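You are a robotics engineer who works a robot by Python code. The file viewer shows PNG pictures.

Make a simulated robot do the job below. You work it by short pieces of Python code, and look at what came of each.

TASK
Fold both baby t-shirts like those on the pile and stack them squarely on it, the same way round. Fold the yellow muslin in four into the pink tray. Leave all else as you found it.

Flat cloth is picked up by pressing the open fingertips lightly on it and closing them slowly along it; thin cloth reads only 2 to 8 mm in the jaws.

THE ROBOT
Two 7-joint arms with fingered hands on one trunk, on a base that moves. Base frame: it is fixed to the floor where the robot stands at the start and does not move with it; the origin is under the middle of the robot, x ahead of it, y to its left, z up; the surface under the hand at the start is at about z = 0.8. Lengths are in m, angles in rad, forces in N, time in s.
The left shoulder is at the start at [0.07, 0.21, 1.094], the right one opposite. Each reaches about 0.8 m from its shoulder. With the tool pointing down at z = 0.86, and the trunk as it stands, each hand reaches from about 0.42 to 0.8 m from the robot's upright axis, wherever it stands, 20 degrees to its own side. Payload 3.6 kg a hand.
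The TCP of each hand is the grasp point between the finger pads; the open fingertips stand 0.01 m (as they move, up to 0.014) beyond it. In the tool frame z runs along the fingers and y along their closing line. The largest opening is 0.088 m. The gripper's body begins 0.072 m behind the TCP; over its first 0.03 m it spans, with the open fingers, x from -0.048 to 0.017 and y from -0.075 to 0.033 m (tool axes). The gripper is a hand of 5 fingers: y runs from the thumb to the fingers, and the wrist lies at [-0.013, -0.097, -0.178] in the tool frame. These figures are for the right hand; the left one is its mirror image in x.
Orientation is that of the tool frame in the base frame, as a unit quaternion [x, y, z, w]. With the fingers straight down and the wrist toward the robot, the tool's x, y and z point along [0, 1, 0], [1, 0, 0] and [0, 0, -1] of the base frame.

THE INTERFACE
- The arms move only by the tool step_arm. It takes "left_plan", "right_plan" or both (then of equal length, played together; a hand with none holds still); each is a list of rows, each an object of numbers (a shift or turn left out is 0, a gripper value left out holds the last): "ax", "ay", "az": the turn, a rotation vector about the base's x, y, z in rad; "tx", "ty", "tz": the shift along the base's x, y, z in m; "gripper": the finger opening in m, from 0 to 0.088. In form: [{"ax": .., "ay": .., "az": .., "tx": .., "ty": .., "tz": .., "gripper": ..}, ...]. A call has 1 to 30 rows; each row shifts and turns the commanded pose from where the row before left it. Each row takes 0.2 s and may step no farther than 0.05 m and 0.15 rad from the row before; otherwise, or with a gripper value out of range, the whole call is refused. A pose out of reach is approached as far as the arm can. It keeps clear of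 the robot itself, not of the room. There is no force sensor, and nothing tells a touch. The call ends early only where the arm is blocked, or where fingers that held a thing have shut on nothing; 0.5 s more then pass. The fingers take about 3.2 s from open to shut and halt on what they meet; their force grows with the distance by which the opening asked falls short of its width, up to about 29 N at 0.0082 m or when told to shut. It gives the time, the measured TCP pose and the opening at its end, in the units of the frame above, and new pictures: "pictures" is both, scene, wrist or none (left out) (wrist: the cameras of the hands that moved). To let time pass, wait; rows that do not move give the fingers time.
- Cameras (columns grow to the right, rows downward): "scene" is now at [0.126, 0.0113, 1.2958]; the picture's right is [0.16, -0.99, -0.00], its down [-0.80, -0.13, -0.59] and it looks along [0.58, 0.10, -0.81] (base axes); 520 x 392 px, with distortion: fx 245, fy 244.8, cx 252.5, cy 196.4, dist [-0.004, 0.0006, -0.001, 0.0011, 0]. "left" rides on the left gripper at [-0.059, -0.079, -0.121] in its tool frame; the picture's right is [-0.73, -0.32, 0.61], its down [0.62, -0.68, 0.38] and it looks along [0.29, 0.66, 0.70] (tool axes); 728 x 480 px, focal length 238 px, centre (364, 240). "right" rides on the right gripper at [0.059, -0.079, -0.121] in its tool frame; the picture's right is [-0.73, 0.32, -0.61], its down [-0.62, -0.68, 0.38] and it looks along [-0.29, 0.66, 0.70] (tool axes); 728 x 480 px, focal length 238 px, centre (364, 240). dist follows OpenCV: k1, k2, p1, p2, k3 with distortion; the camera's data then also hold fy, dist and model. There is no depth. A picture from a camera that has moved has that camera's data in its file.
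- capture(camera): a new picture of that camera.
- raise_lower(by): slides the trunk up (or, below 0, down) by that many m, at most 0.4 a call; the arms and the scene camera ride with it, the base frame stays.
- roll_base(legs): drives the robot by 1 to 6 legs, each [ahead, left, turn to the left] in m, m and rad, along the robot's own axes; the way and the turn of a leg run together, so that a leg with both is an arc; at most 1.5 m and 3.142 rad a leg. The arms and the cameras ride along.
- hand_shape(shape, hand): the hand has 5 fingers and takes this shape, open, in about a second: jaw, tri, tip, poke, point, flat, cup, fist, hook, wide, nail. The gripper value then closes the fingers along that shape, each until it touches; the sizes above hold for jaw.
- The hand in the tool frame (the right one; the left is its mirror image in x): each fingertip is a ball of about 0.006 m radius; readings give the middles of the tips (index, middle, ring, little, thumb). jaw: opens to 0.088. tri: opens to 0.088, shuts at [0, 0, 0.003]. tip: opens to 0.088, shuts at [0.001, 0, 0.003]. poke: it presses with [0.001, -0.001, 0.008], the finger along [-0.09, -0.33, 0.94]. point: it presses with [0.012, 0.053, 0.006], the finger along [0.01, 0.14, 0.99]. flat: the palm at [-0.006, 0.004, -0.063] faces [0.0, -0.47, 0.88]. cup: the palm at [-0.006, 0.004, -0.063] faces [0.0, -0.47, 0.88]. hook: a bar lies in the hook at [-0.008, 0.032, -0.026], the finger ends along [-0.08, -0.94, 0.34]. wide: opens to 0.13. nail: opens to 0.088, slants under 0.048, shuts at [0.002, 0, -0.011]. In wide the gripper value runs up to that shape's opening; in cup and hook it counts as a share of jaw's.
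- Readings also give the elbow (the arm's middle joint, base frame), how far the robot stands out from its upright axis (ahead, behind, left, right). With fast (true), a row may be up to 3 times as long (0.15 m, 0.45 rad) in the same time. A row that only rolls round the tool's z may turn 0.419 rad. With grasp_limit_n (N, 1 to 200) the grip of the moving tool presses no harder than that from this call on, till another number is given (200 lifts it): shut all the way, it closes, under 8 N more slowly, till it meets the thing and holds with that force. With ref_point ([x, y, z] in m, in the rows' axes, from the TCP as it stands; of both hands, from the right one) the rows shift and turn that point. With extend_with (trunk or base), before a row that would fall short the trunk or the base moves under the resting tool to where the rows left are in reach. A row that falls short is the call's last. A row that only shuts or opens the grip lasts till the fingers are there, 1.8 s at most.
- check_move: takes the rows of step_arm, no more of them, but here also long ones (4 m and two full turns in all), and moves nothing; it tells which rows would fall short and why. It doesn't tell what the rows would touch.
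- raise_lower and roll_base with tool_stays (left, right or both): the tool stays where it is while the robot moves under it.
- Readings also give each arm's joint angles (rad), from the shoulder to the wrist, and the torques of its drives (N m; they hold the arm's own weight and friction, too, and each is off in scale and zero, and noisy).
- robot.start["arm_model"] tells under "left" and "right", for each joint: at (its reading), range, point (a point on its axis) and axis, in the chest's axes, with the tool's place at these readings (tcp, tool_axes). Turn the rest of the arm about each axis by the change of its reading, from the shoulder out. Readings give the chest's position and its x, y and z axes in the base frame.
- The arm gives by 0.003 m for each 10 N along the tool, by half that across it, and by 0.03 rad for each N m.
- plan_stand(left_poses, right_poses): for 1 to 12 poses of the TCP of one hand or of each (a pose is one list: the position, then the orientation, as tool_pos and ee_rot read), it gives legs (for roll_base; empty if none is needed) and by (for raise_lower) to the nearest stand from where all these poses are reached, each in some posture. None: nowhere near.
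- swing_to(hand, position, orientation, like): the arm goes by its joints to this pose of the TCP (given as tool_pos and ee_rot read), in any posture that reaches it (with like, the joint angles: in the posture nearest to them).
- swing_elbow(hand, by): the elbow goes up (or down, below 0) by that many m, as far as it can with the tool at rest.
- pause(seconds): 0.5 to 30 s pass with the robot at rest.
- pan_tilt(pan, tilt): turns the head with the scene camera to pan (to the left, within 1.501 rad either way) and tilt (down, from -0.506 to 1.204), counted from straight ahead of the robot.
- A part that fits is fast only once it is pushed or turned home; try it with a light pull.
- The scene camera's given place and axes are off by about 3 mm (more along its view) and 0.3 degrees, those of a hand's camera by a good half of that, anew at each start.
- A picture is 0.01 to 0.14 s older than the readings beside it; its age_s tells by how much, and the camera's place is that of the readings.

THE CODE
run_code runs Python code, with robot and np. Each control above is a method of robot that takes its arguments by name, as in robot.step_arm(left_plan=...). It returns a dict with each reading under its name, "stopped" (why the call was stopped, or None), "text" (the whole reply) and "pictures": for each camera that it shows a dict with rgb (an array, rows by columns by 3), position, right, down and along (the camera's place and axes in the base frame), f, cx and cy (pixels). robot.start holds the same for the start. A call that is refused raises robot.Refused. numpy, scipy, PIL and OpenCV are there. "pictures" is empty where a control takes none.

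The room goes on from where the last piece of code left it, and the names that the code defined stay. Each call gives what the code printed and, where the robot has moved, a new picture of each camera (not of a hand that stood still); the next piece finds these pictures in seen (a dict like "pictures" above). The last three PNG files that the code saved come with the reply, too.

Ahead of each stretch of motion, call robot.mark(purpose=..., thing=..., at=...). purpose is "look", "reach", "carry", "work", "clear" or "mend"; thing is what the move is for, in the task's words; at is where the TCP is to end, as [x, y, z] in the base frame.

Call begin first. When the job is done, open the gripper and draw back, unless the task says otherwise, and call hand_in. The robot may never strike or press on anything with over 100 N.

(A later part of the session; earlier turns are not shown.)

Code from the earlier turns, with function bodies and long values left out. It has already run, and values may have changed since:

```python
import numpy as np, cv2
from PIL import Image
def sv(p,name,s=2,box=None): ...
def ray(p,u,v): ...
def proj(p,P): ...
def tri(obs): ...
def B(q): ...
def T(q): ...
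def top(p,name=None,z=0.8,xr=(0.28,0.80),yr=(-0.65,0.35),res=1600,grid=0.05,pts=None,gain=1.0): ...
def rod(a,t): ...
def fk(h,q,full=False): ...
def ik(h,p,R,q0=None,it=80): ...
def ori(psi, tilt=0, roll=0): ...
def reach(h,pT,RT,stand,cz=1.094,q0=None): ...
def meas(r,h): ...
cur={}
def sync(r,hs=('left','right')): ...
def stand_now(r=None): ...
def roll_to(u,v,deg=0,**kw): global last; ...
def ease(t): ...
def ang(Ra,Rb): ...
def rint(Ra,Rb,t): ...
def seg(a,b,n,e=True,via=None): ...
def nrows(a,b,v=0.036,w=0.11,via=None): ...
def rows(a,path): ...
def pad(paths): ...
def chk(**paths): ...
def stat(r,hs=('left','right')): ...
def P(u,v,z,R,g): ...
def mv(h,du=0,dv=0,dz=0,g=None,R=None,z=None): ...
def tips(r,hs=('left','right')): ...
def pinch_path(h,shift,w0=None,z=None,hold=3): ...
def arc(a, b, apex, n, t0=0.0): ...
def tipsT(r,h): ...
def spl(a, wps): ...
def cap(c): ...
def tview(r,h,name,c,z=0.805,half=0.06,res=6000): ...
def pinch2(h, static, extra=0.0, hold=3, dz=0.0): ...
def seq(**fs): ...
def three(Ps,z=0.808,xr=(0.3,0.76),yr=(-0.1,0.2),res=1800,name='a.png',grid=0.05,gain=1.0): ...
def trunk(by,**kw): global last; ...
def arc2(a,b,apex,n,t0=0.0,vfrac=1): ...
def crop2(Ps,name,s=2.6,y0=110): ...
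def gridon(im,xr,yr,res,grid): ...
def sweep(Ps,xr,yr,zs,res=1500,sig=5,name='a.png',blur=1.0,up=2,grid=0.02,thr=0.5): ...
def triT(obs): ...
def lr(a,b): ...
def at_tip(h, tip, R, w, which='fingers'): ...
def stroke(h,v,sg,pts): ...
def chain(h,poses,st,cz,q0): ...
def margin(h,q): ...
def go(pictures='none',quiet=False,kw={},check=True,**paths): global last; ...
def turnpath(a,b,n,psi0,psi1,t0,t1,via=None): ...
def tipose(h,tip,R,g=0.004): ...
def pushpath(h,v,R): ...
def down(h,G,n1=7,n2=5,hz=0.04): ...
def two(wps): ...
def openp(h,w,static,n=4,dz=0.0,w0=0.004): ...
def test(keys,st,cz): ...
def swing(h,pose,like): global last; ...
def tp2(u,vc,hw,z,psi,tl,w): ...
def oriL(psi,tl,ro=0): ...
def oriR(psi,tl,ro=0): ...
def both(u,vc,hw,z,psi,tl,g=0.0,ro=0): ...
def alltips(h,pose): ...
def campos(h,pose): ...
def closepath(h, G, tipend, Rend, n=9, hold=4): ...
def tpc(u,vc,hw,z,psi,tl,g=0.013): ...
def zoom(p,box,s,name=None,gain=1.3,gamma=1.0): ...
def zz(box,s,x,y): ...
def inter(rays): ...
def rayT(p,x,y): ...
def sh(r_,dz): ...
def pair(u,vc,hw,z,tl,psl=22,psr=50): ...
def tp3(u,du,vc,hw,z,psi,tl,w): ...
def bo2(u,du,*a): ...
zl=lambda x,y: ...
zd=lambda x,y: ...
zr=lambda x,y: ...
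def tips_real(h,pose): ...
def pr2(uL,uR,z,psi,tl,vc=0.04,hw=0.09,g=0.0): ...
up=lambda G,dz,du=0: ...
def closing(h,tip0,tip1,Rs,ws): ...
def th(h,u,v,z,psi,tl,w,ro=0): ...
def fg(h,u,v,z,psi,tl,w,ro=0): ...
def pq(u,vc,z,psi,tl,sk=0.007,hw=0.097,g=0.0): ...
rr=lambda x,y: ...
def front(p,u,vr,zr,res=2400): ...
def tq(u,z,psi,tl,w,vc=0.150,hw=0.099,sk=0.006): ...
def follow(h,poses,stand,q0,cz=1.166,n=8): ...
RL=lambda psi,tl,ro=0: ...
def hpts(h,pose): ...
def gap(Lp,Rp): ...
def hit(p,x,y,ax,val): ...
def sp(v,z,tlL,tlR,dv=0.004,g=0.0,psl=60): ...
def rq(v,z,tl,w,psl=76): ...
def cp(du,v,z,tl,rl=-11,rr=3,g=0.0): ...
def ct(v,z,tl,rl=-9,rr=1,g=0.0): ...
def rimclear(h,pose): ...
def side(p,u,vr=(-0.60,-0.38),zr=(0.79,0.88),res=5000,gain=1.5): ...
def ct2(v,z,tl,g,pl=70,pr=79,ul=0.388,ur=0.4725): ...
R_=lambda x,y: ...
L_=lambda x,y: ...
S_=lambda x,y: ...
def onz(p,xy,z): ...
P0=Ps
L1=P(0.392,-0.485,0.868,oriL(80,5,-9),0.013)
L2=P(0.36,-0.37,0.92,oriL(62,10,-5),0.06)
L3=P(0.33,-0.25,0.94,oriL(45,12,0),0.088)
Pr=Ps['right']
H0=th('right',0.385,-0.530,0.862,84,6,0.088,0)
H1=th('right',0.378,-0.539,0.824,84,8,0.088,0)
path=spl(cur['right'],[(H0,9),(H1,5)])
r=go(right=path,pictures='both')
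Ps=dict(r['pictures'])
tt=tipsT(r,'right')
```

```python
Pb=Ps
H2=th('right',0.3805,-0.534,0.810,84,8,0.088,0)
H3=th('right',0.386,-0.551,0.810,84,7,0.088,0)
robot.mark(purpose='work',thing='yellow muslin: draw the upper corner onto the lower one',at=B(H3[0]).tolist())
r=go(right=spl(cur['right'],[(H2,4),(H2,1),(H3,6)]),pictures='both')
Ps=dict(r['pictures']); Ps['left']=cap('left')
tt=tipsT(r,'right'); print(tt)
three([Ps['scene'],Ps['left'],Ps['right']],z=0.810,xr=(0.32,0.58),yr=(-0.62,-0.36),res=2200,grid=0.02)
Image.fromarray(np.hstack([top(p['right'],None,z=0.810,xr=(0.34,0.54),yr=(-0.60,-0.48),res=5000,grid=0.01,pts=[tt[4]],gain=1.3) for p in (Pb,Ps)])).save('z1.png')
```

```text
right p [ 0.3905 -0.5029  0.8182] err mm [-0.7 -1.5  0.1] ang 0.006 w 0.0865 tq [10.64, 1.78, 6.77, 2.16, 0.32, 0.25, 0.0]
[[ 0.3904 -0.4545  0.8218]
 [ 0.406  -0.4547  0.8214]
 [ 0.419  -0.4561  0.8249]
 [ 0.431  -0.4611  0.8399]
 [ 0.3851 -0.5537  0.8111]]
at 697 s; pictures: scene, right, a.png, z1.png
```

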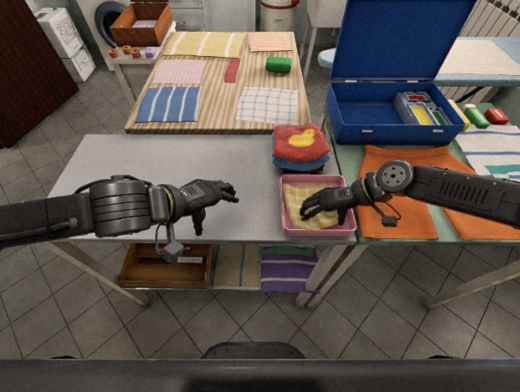

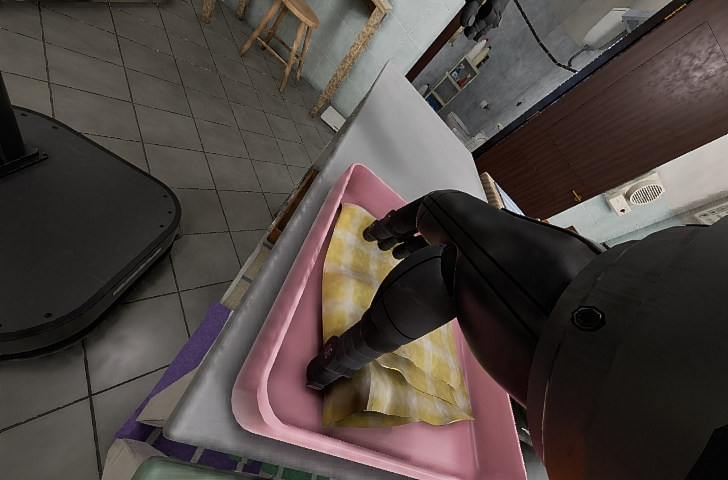

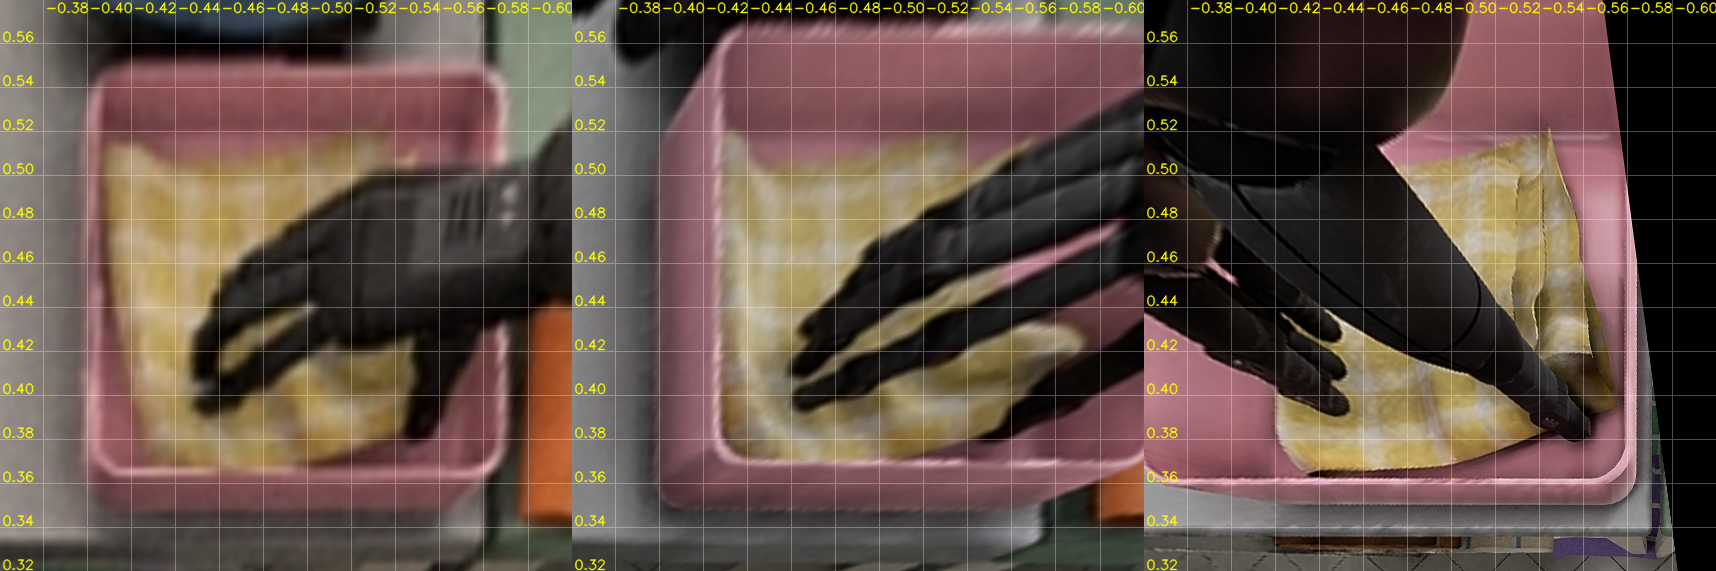

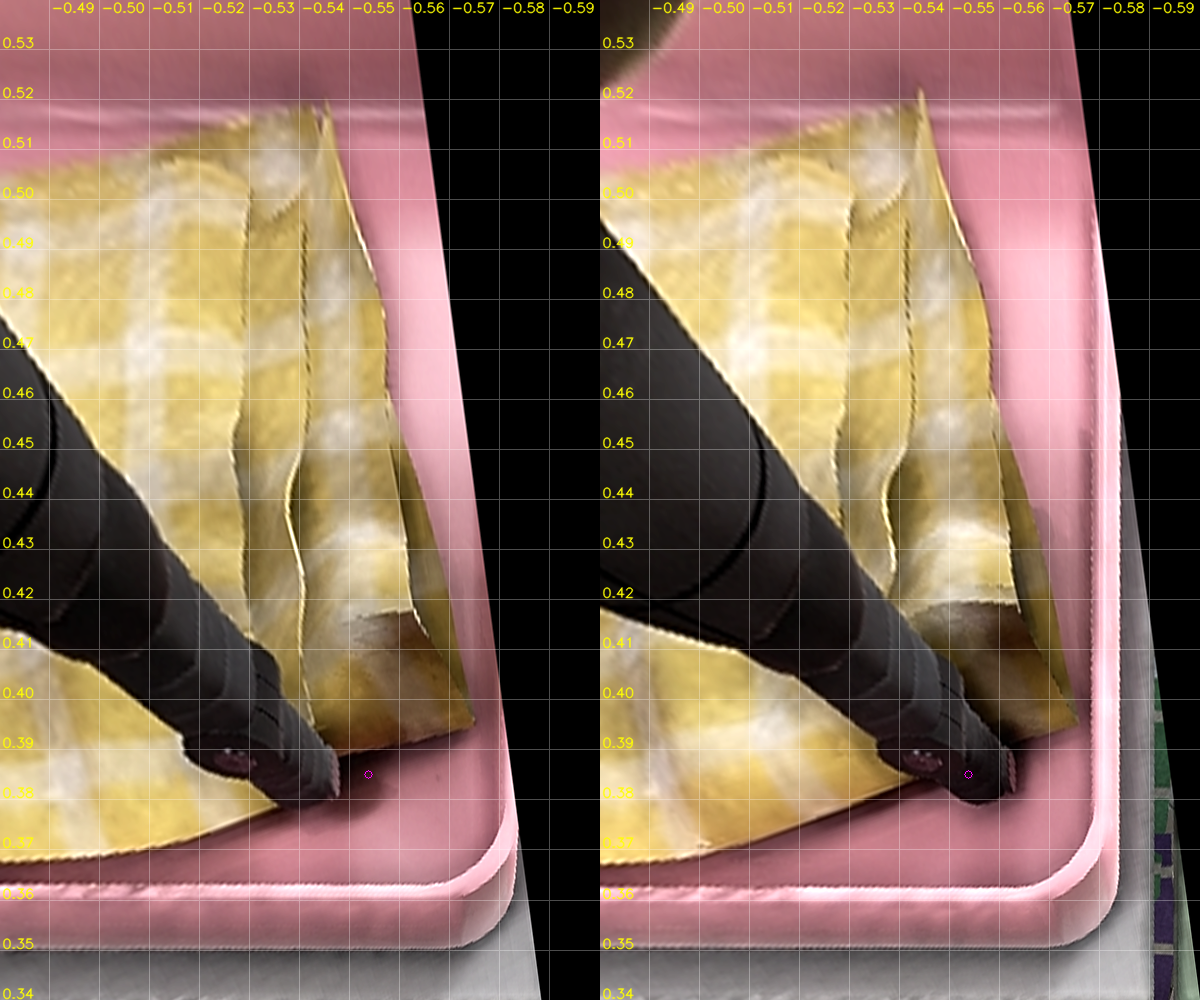

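```python
H4=th('right',0.384,-0.548,0.862,84,6,0.088,0)
H5=P(0.35,-0.52,0.925,oriR(66,2,0),0.088)
H6=P(0.30,-0.55,0.96,oriR(45,5,0),0.088)
path=spl(cur['right'],[(H4,4),(H5,5),(H6,5)])
print([round(min(v for k,v in rimclear('right',p).items() if k!='floor'),3) for p in path], min(gap(cur['left'],p)[0] for p in path))
robot.mark(purpose='clear',thing='yellow muslin in the pink tray',at=B(H6[0]).tolist())
r=go(right=path,pictures='both')
Ps=dict(r['pictures']); Ps['left']=cap('left')
three([Ps['scene'],Ps['left'],Ps['right']],z=0.812,xr=(0.32,0.58),yr=(-0.62,-0.36),res=2200,grid=0.02)
Image.fromarray(Ps['scene']['rgb']).resize((1300,980),Image.BICUBIC).save('s.png')
```

```text
[np.float64(0.014), np.float64(0.02), np.float64(0.024), np.float64(0.029), np.float64(0.034), np.float64(0.042), np.float64(0.053), np.float64(0.064), np.float64(0.076), np.float64(0.087), np.float64(0.095), np.float64(0.103), np.float64(0.11), np.float64(0.116)] 0.1441
right p [ 0.3011 -0.5525  0.9599] err mm [ 1.1 -2.5 -0.1] ang 0.008 w 0.0865 tq [4.66, -0.64, 5.8, 1.59, 0.08, 0.53, 0.0]
at 701 s; pictures: scene, right, a.png, s.png
```

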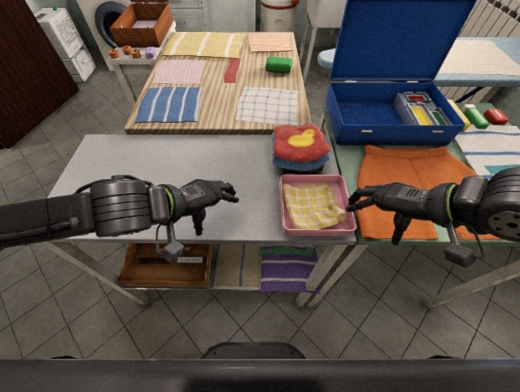

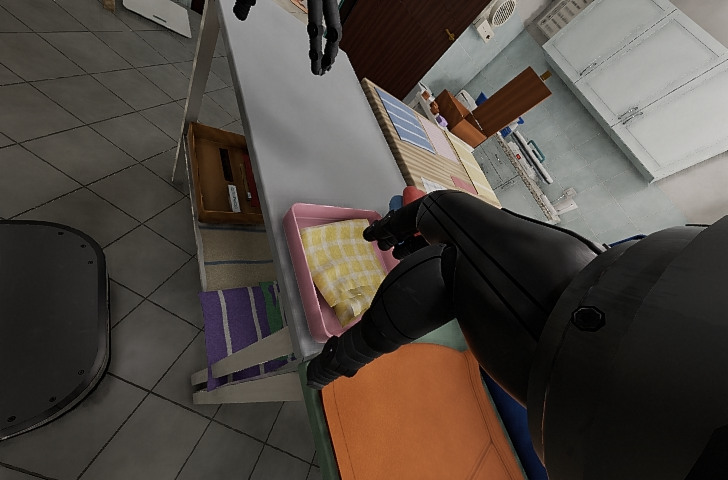

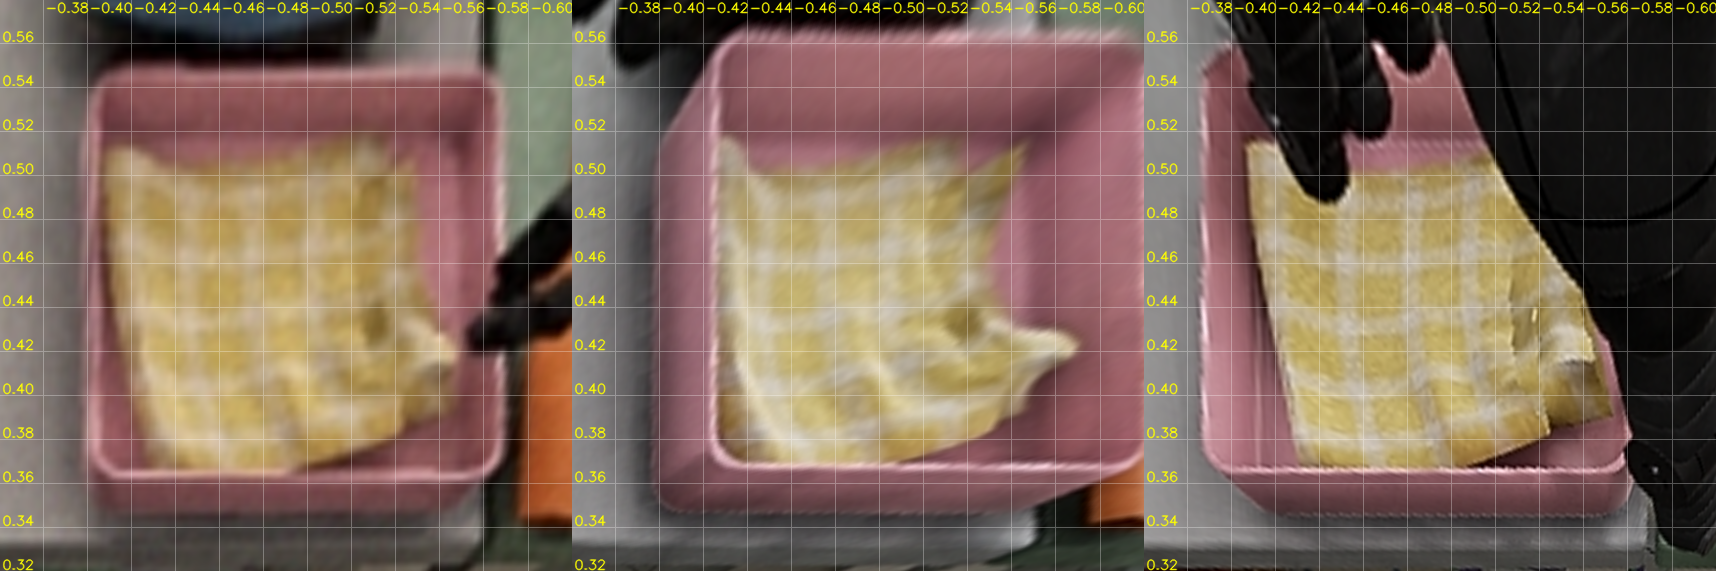

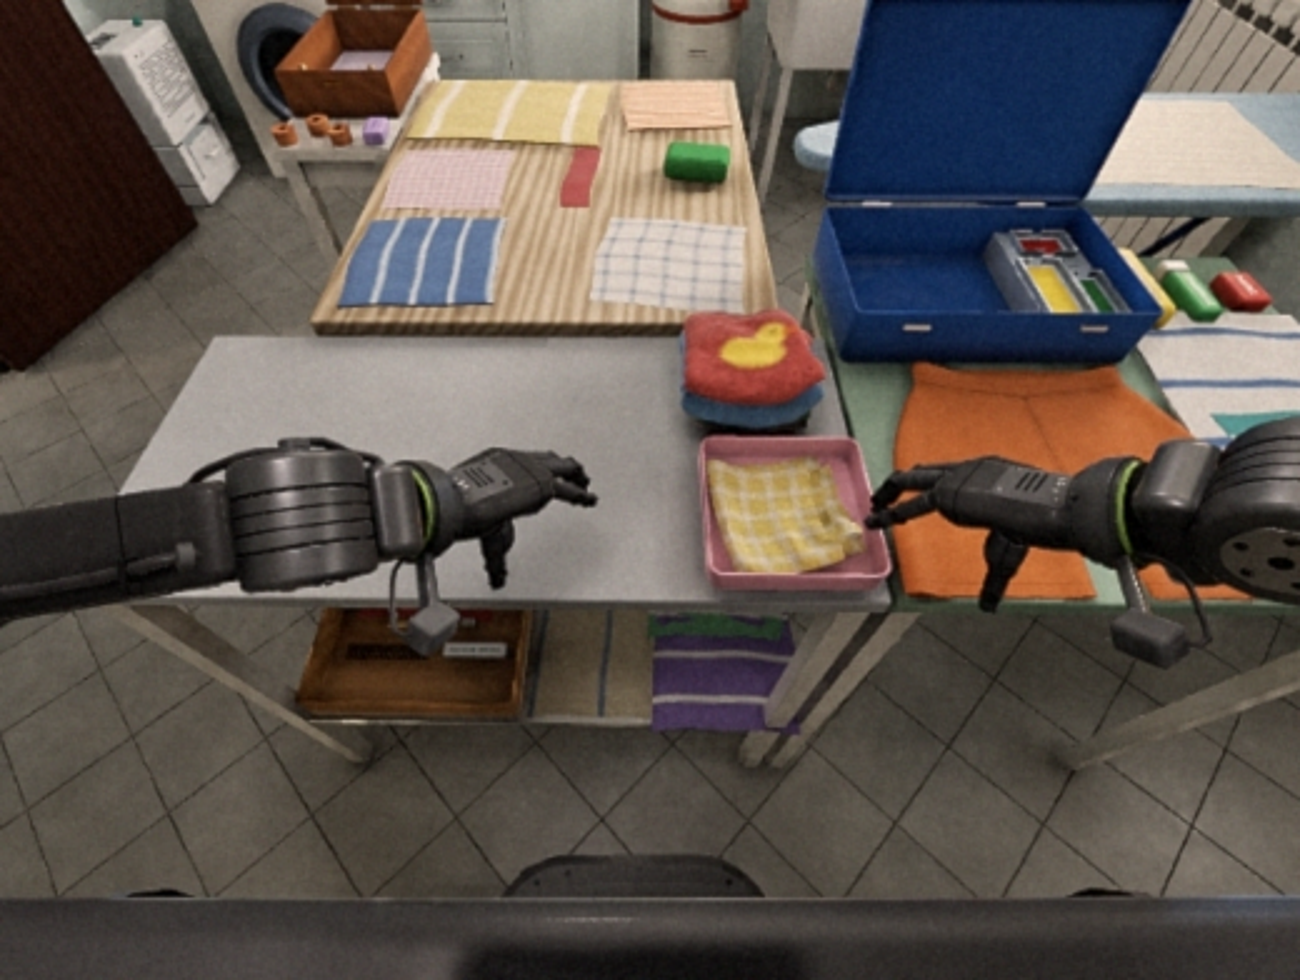

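```python
p0=robot.start['pictures']['scene']; p1=Ps['scene']
Image.fromarray(np.hstack([top(p,None,z=0.80,xr=(0.28,1.35),yr=(-0.95,0.35),res=640,grid=0.1) for p in (p0,p1)])).save('a.png')
Image.fromarray(np.hstack([top(p0,None,z=0.825,xr=(0.48,0.78),yr=(-0.62,-0.32),res=2000,grid=0.05,gain=1.2),top(p1,None,z=0.885,xr=(0.48,0.78),yr=(-0.62,-0.32),res=2000,grid=0.05,gain=1.2)])).save('b.png')
Image.fromarray(np.hstack([zoom(p1,(255,110,365,245),6,gain=1.3),zoom(Ps['left'],(290,110,400,245),6,gain=1.6)])).save('c.png')
```

```text
at 701 s; pictures: a.png, b.png, c.png
```

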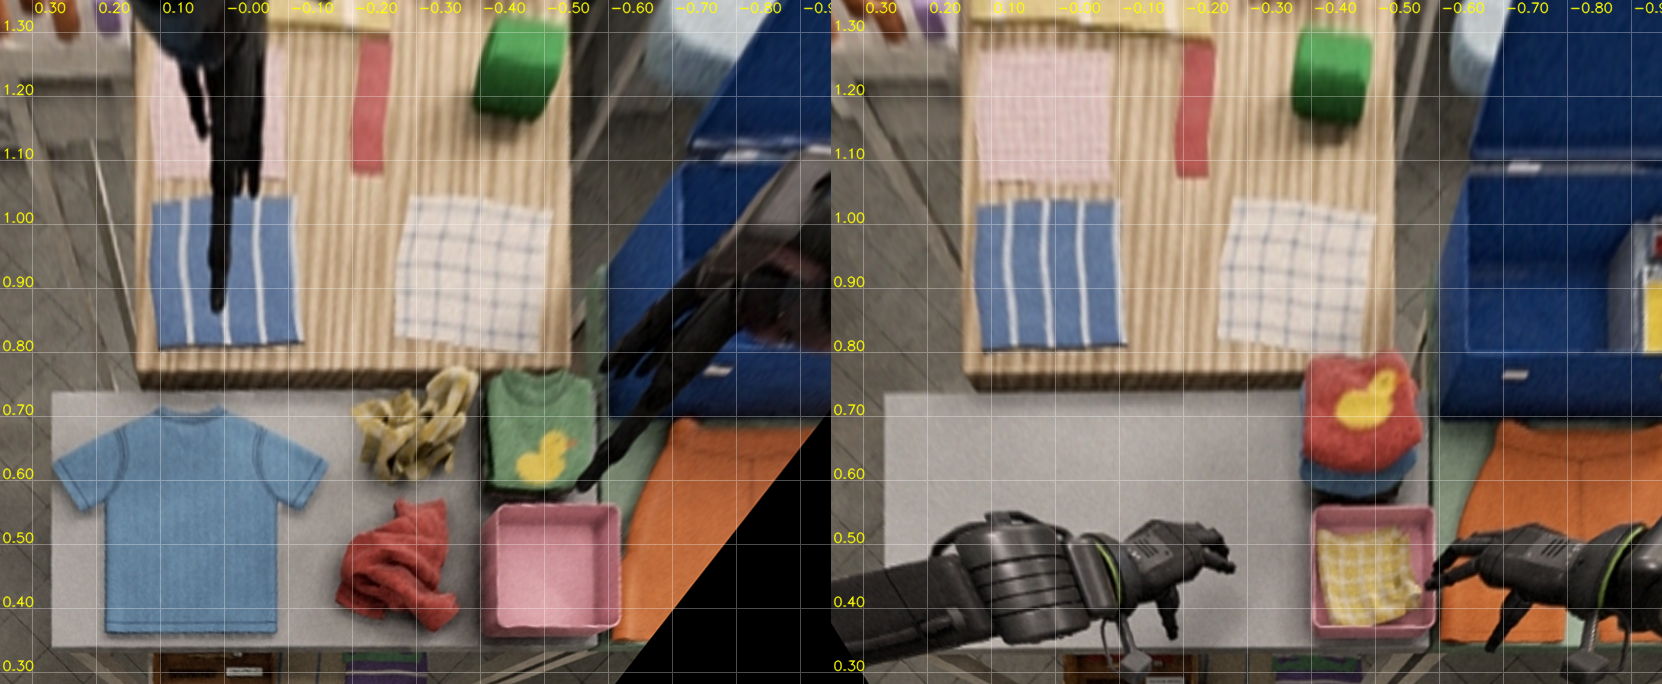

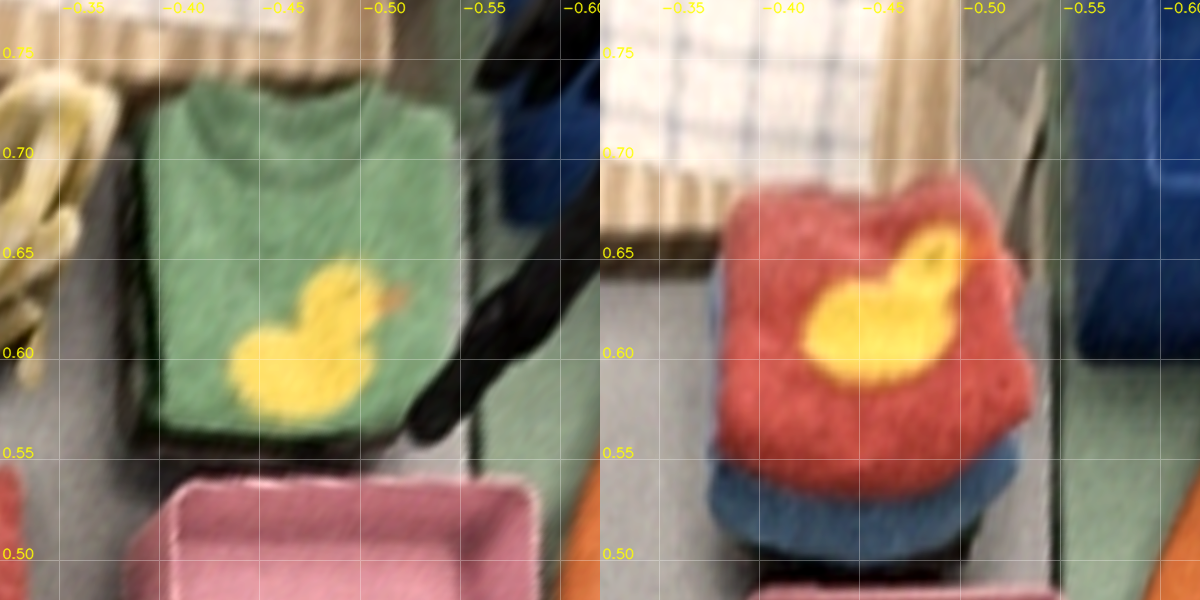

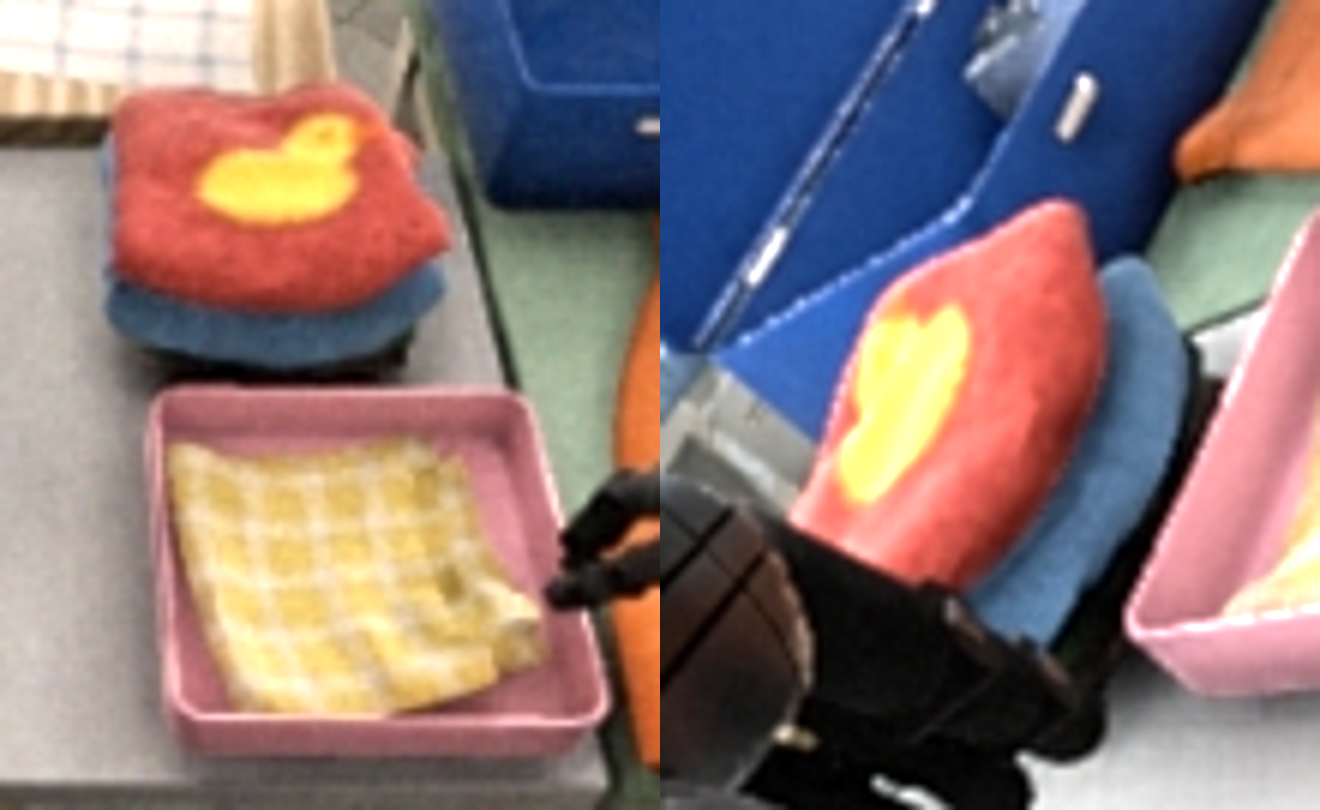

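Request:
hand_in()

```text
Handed in.
```

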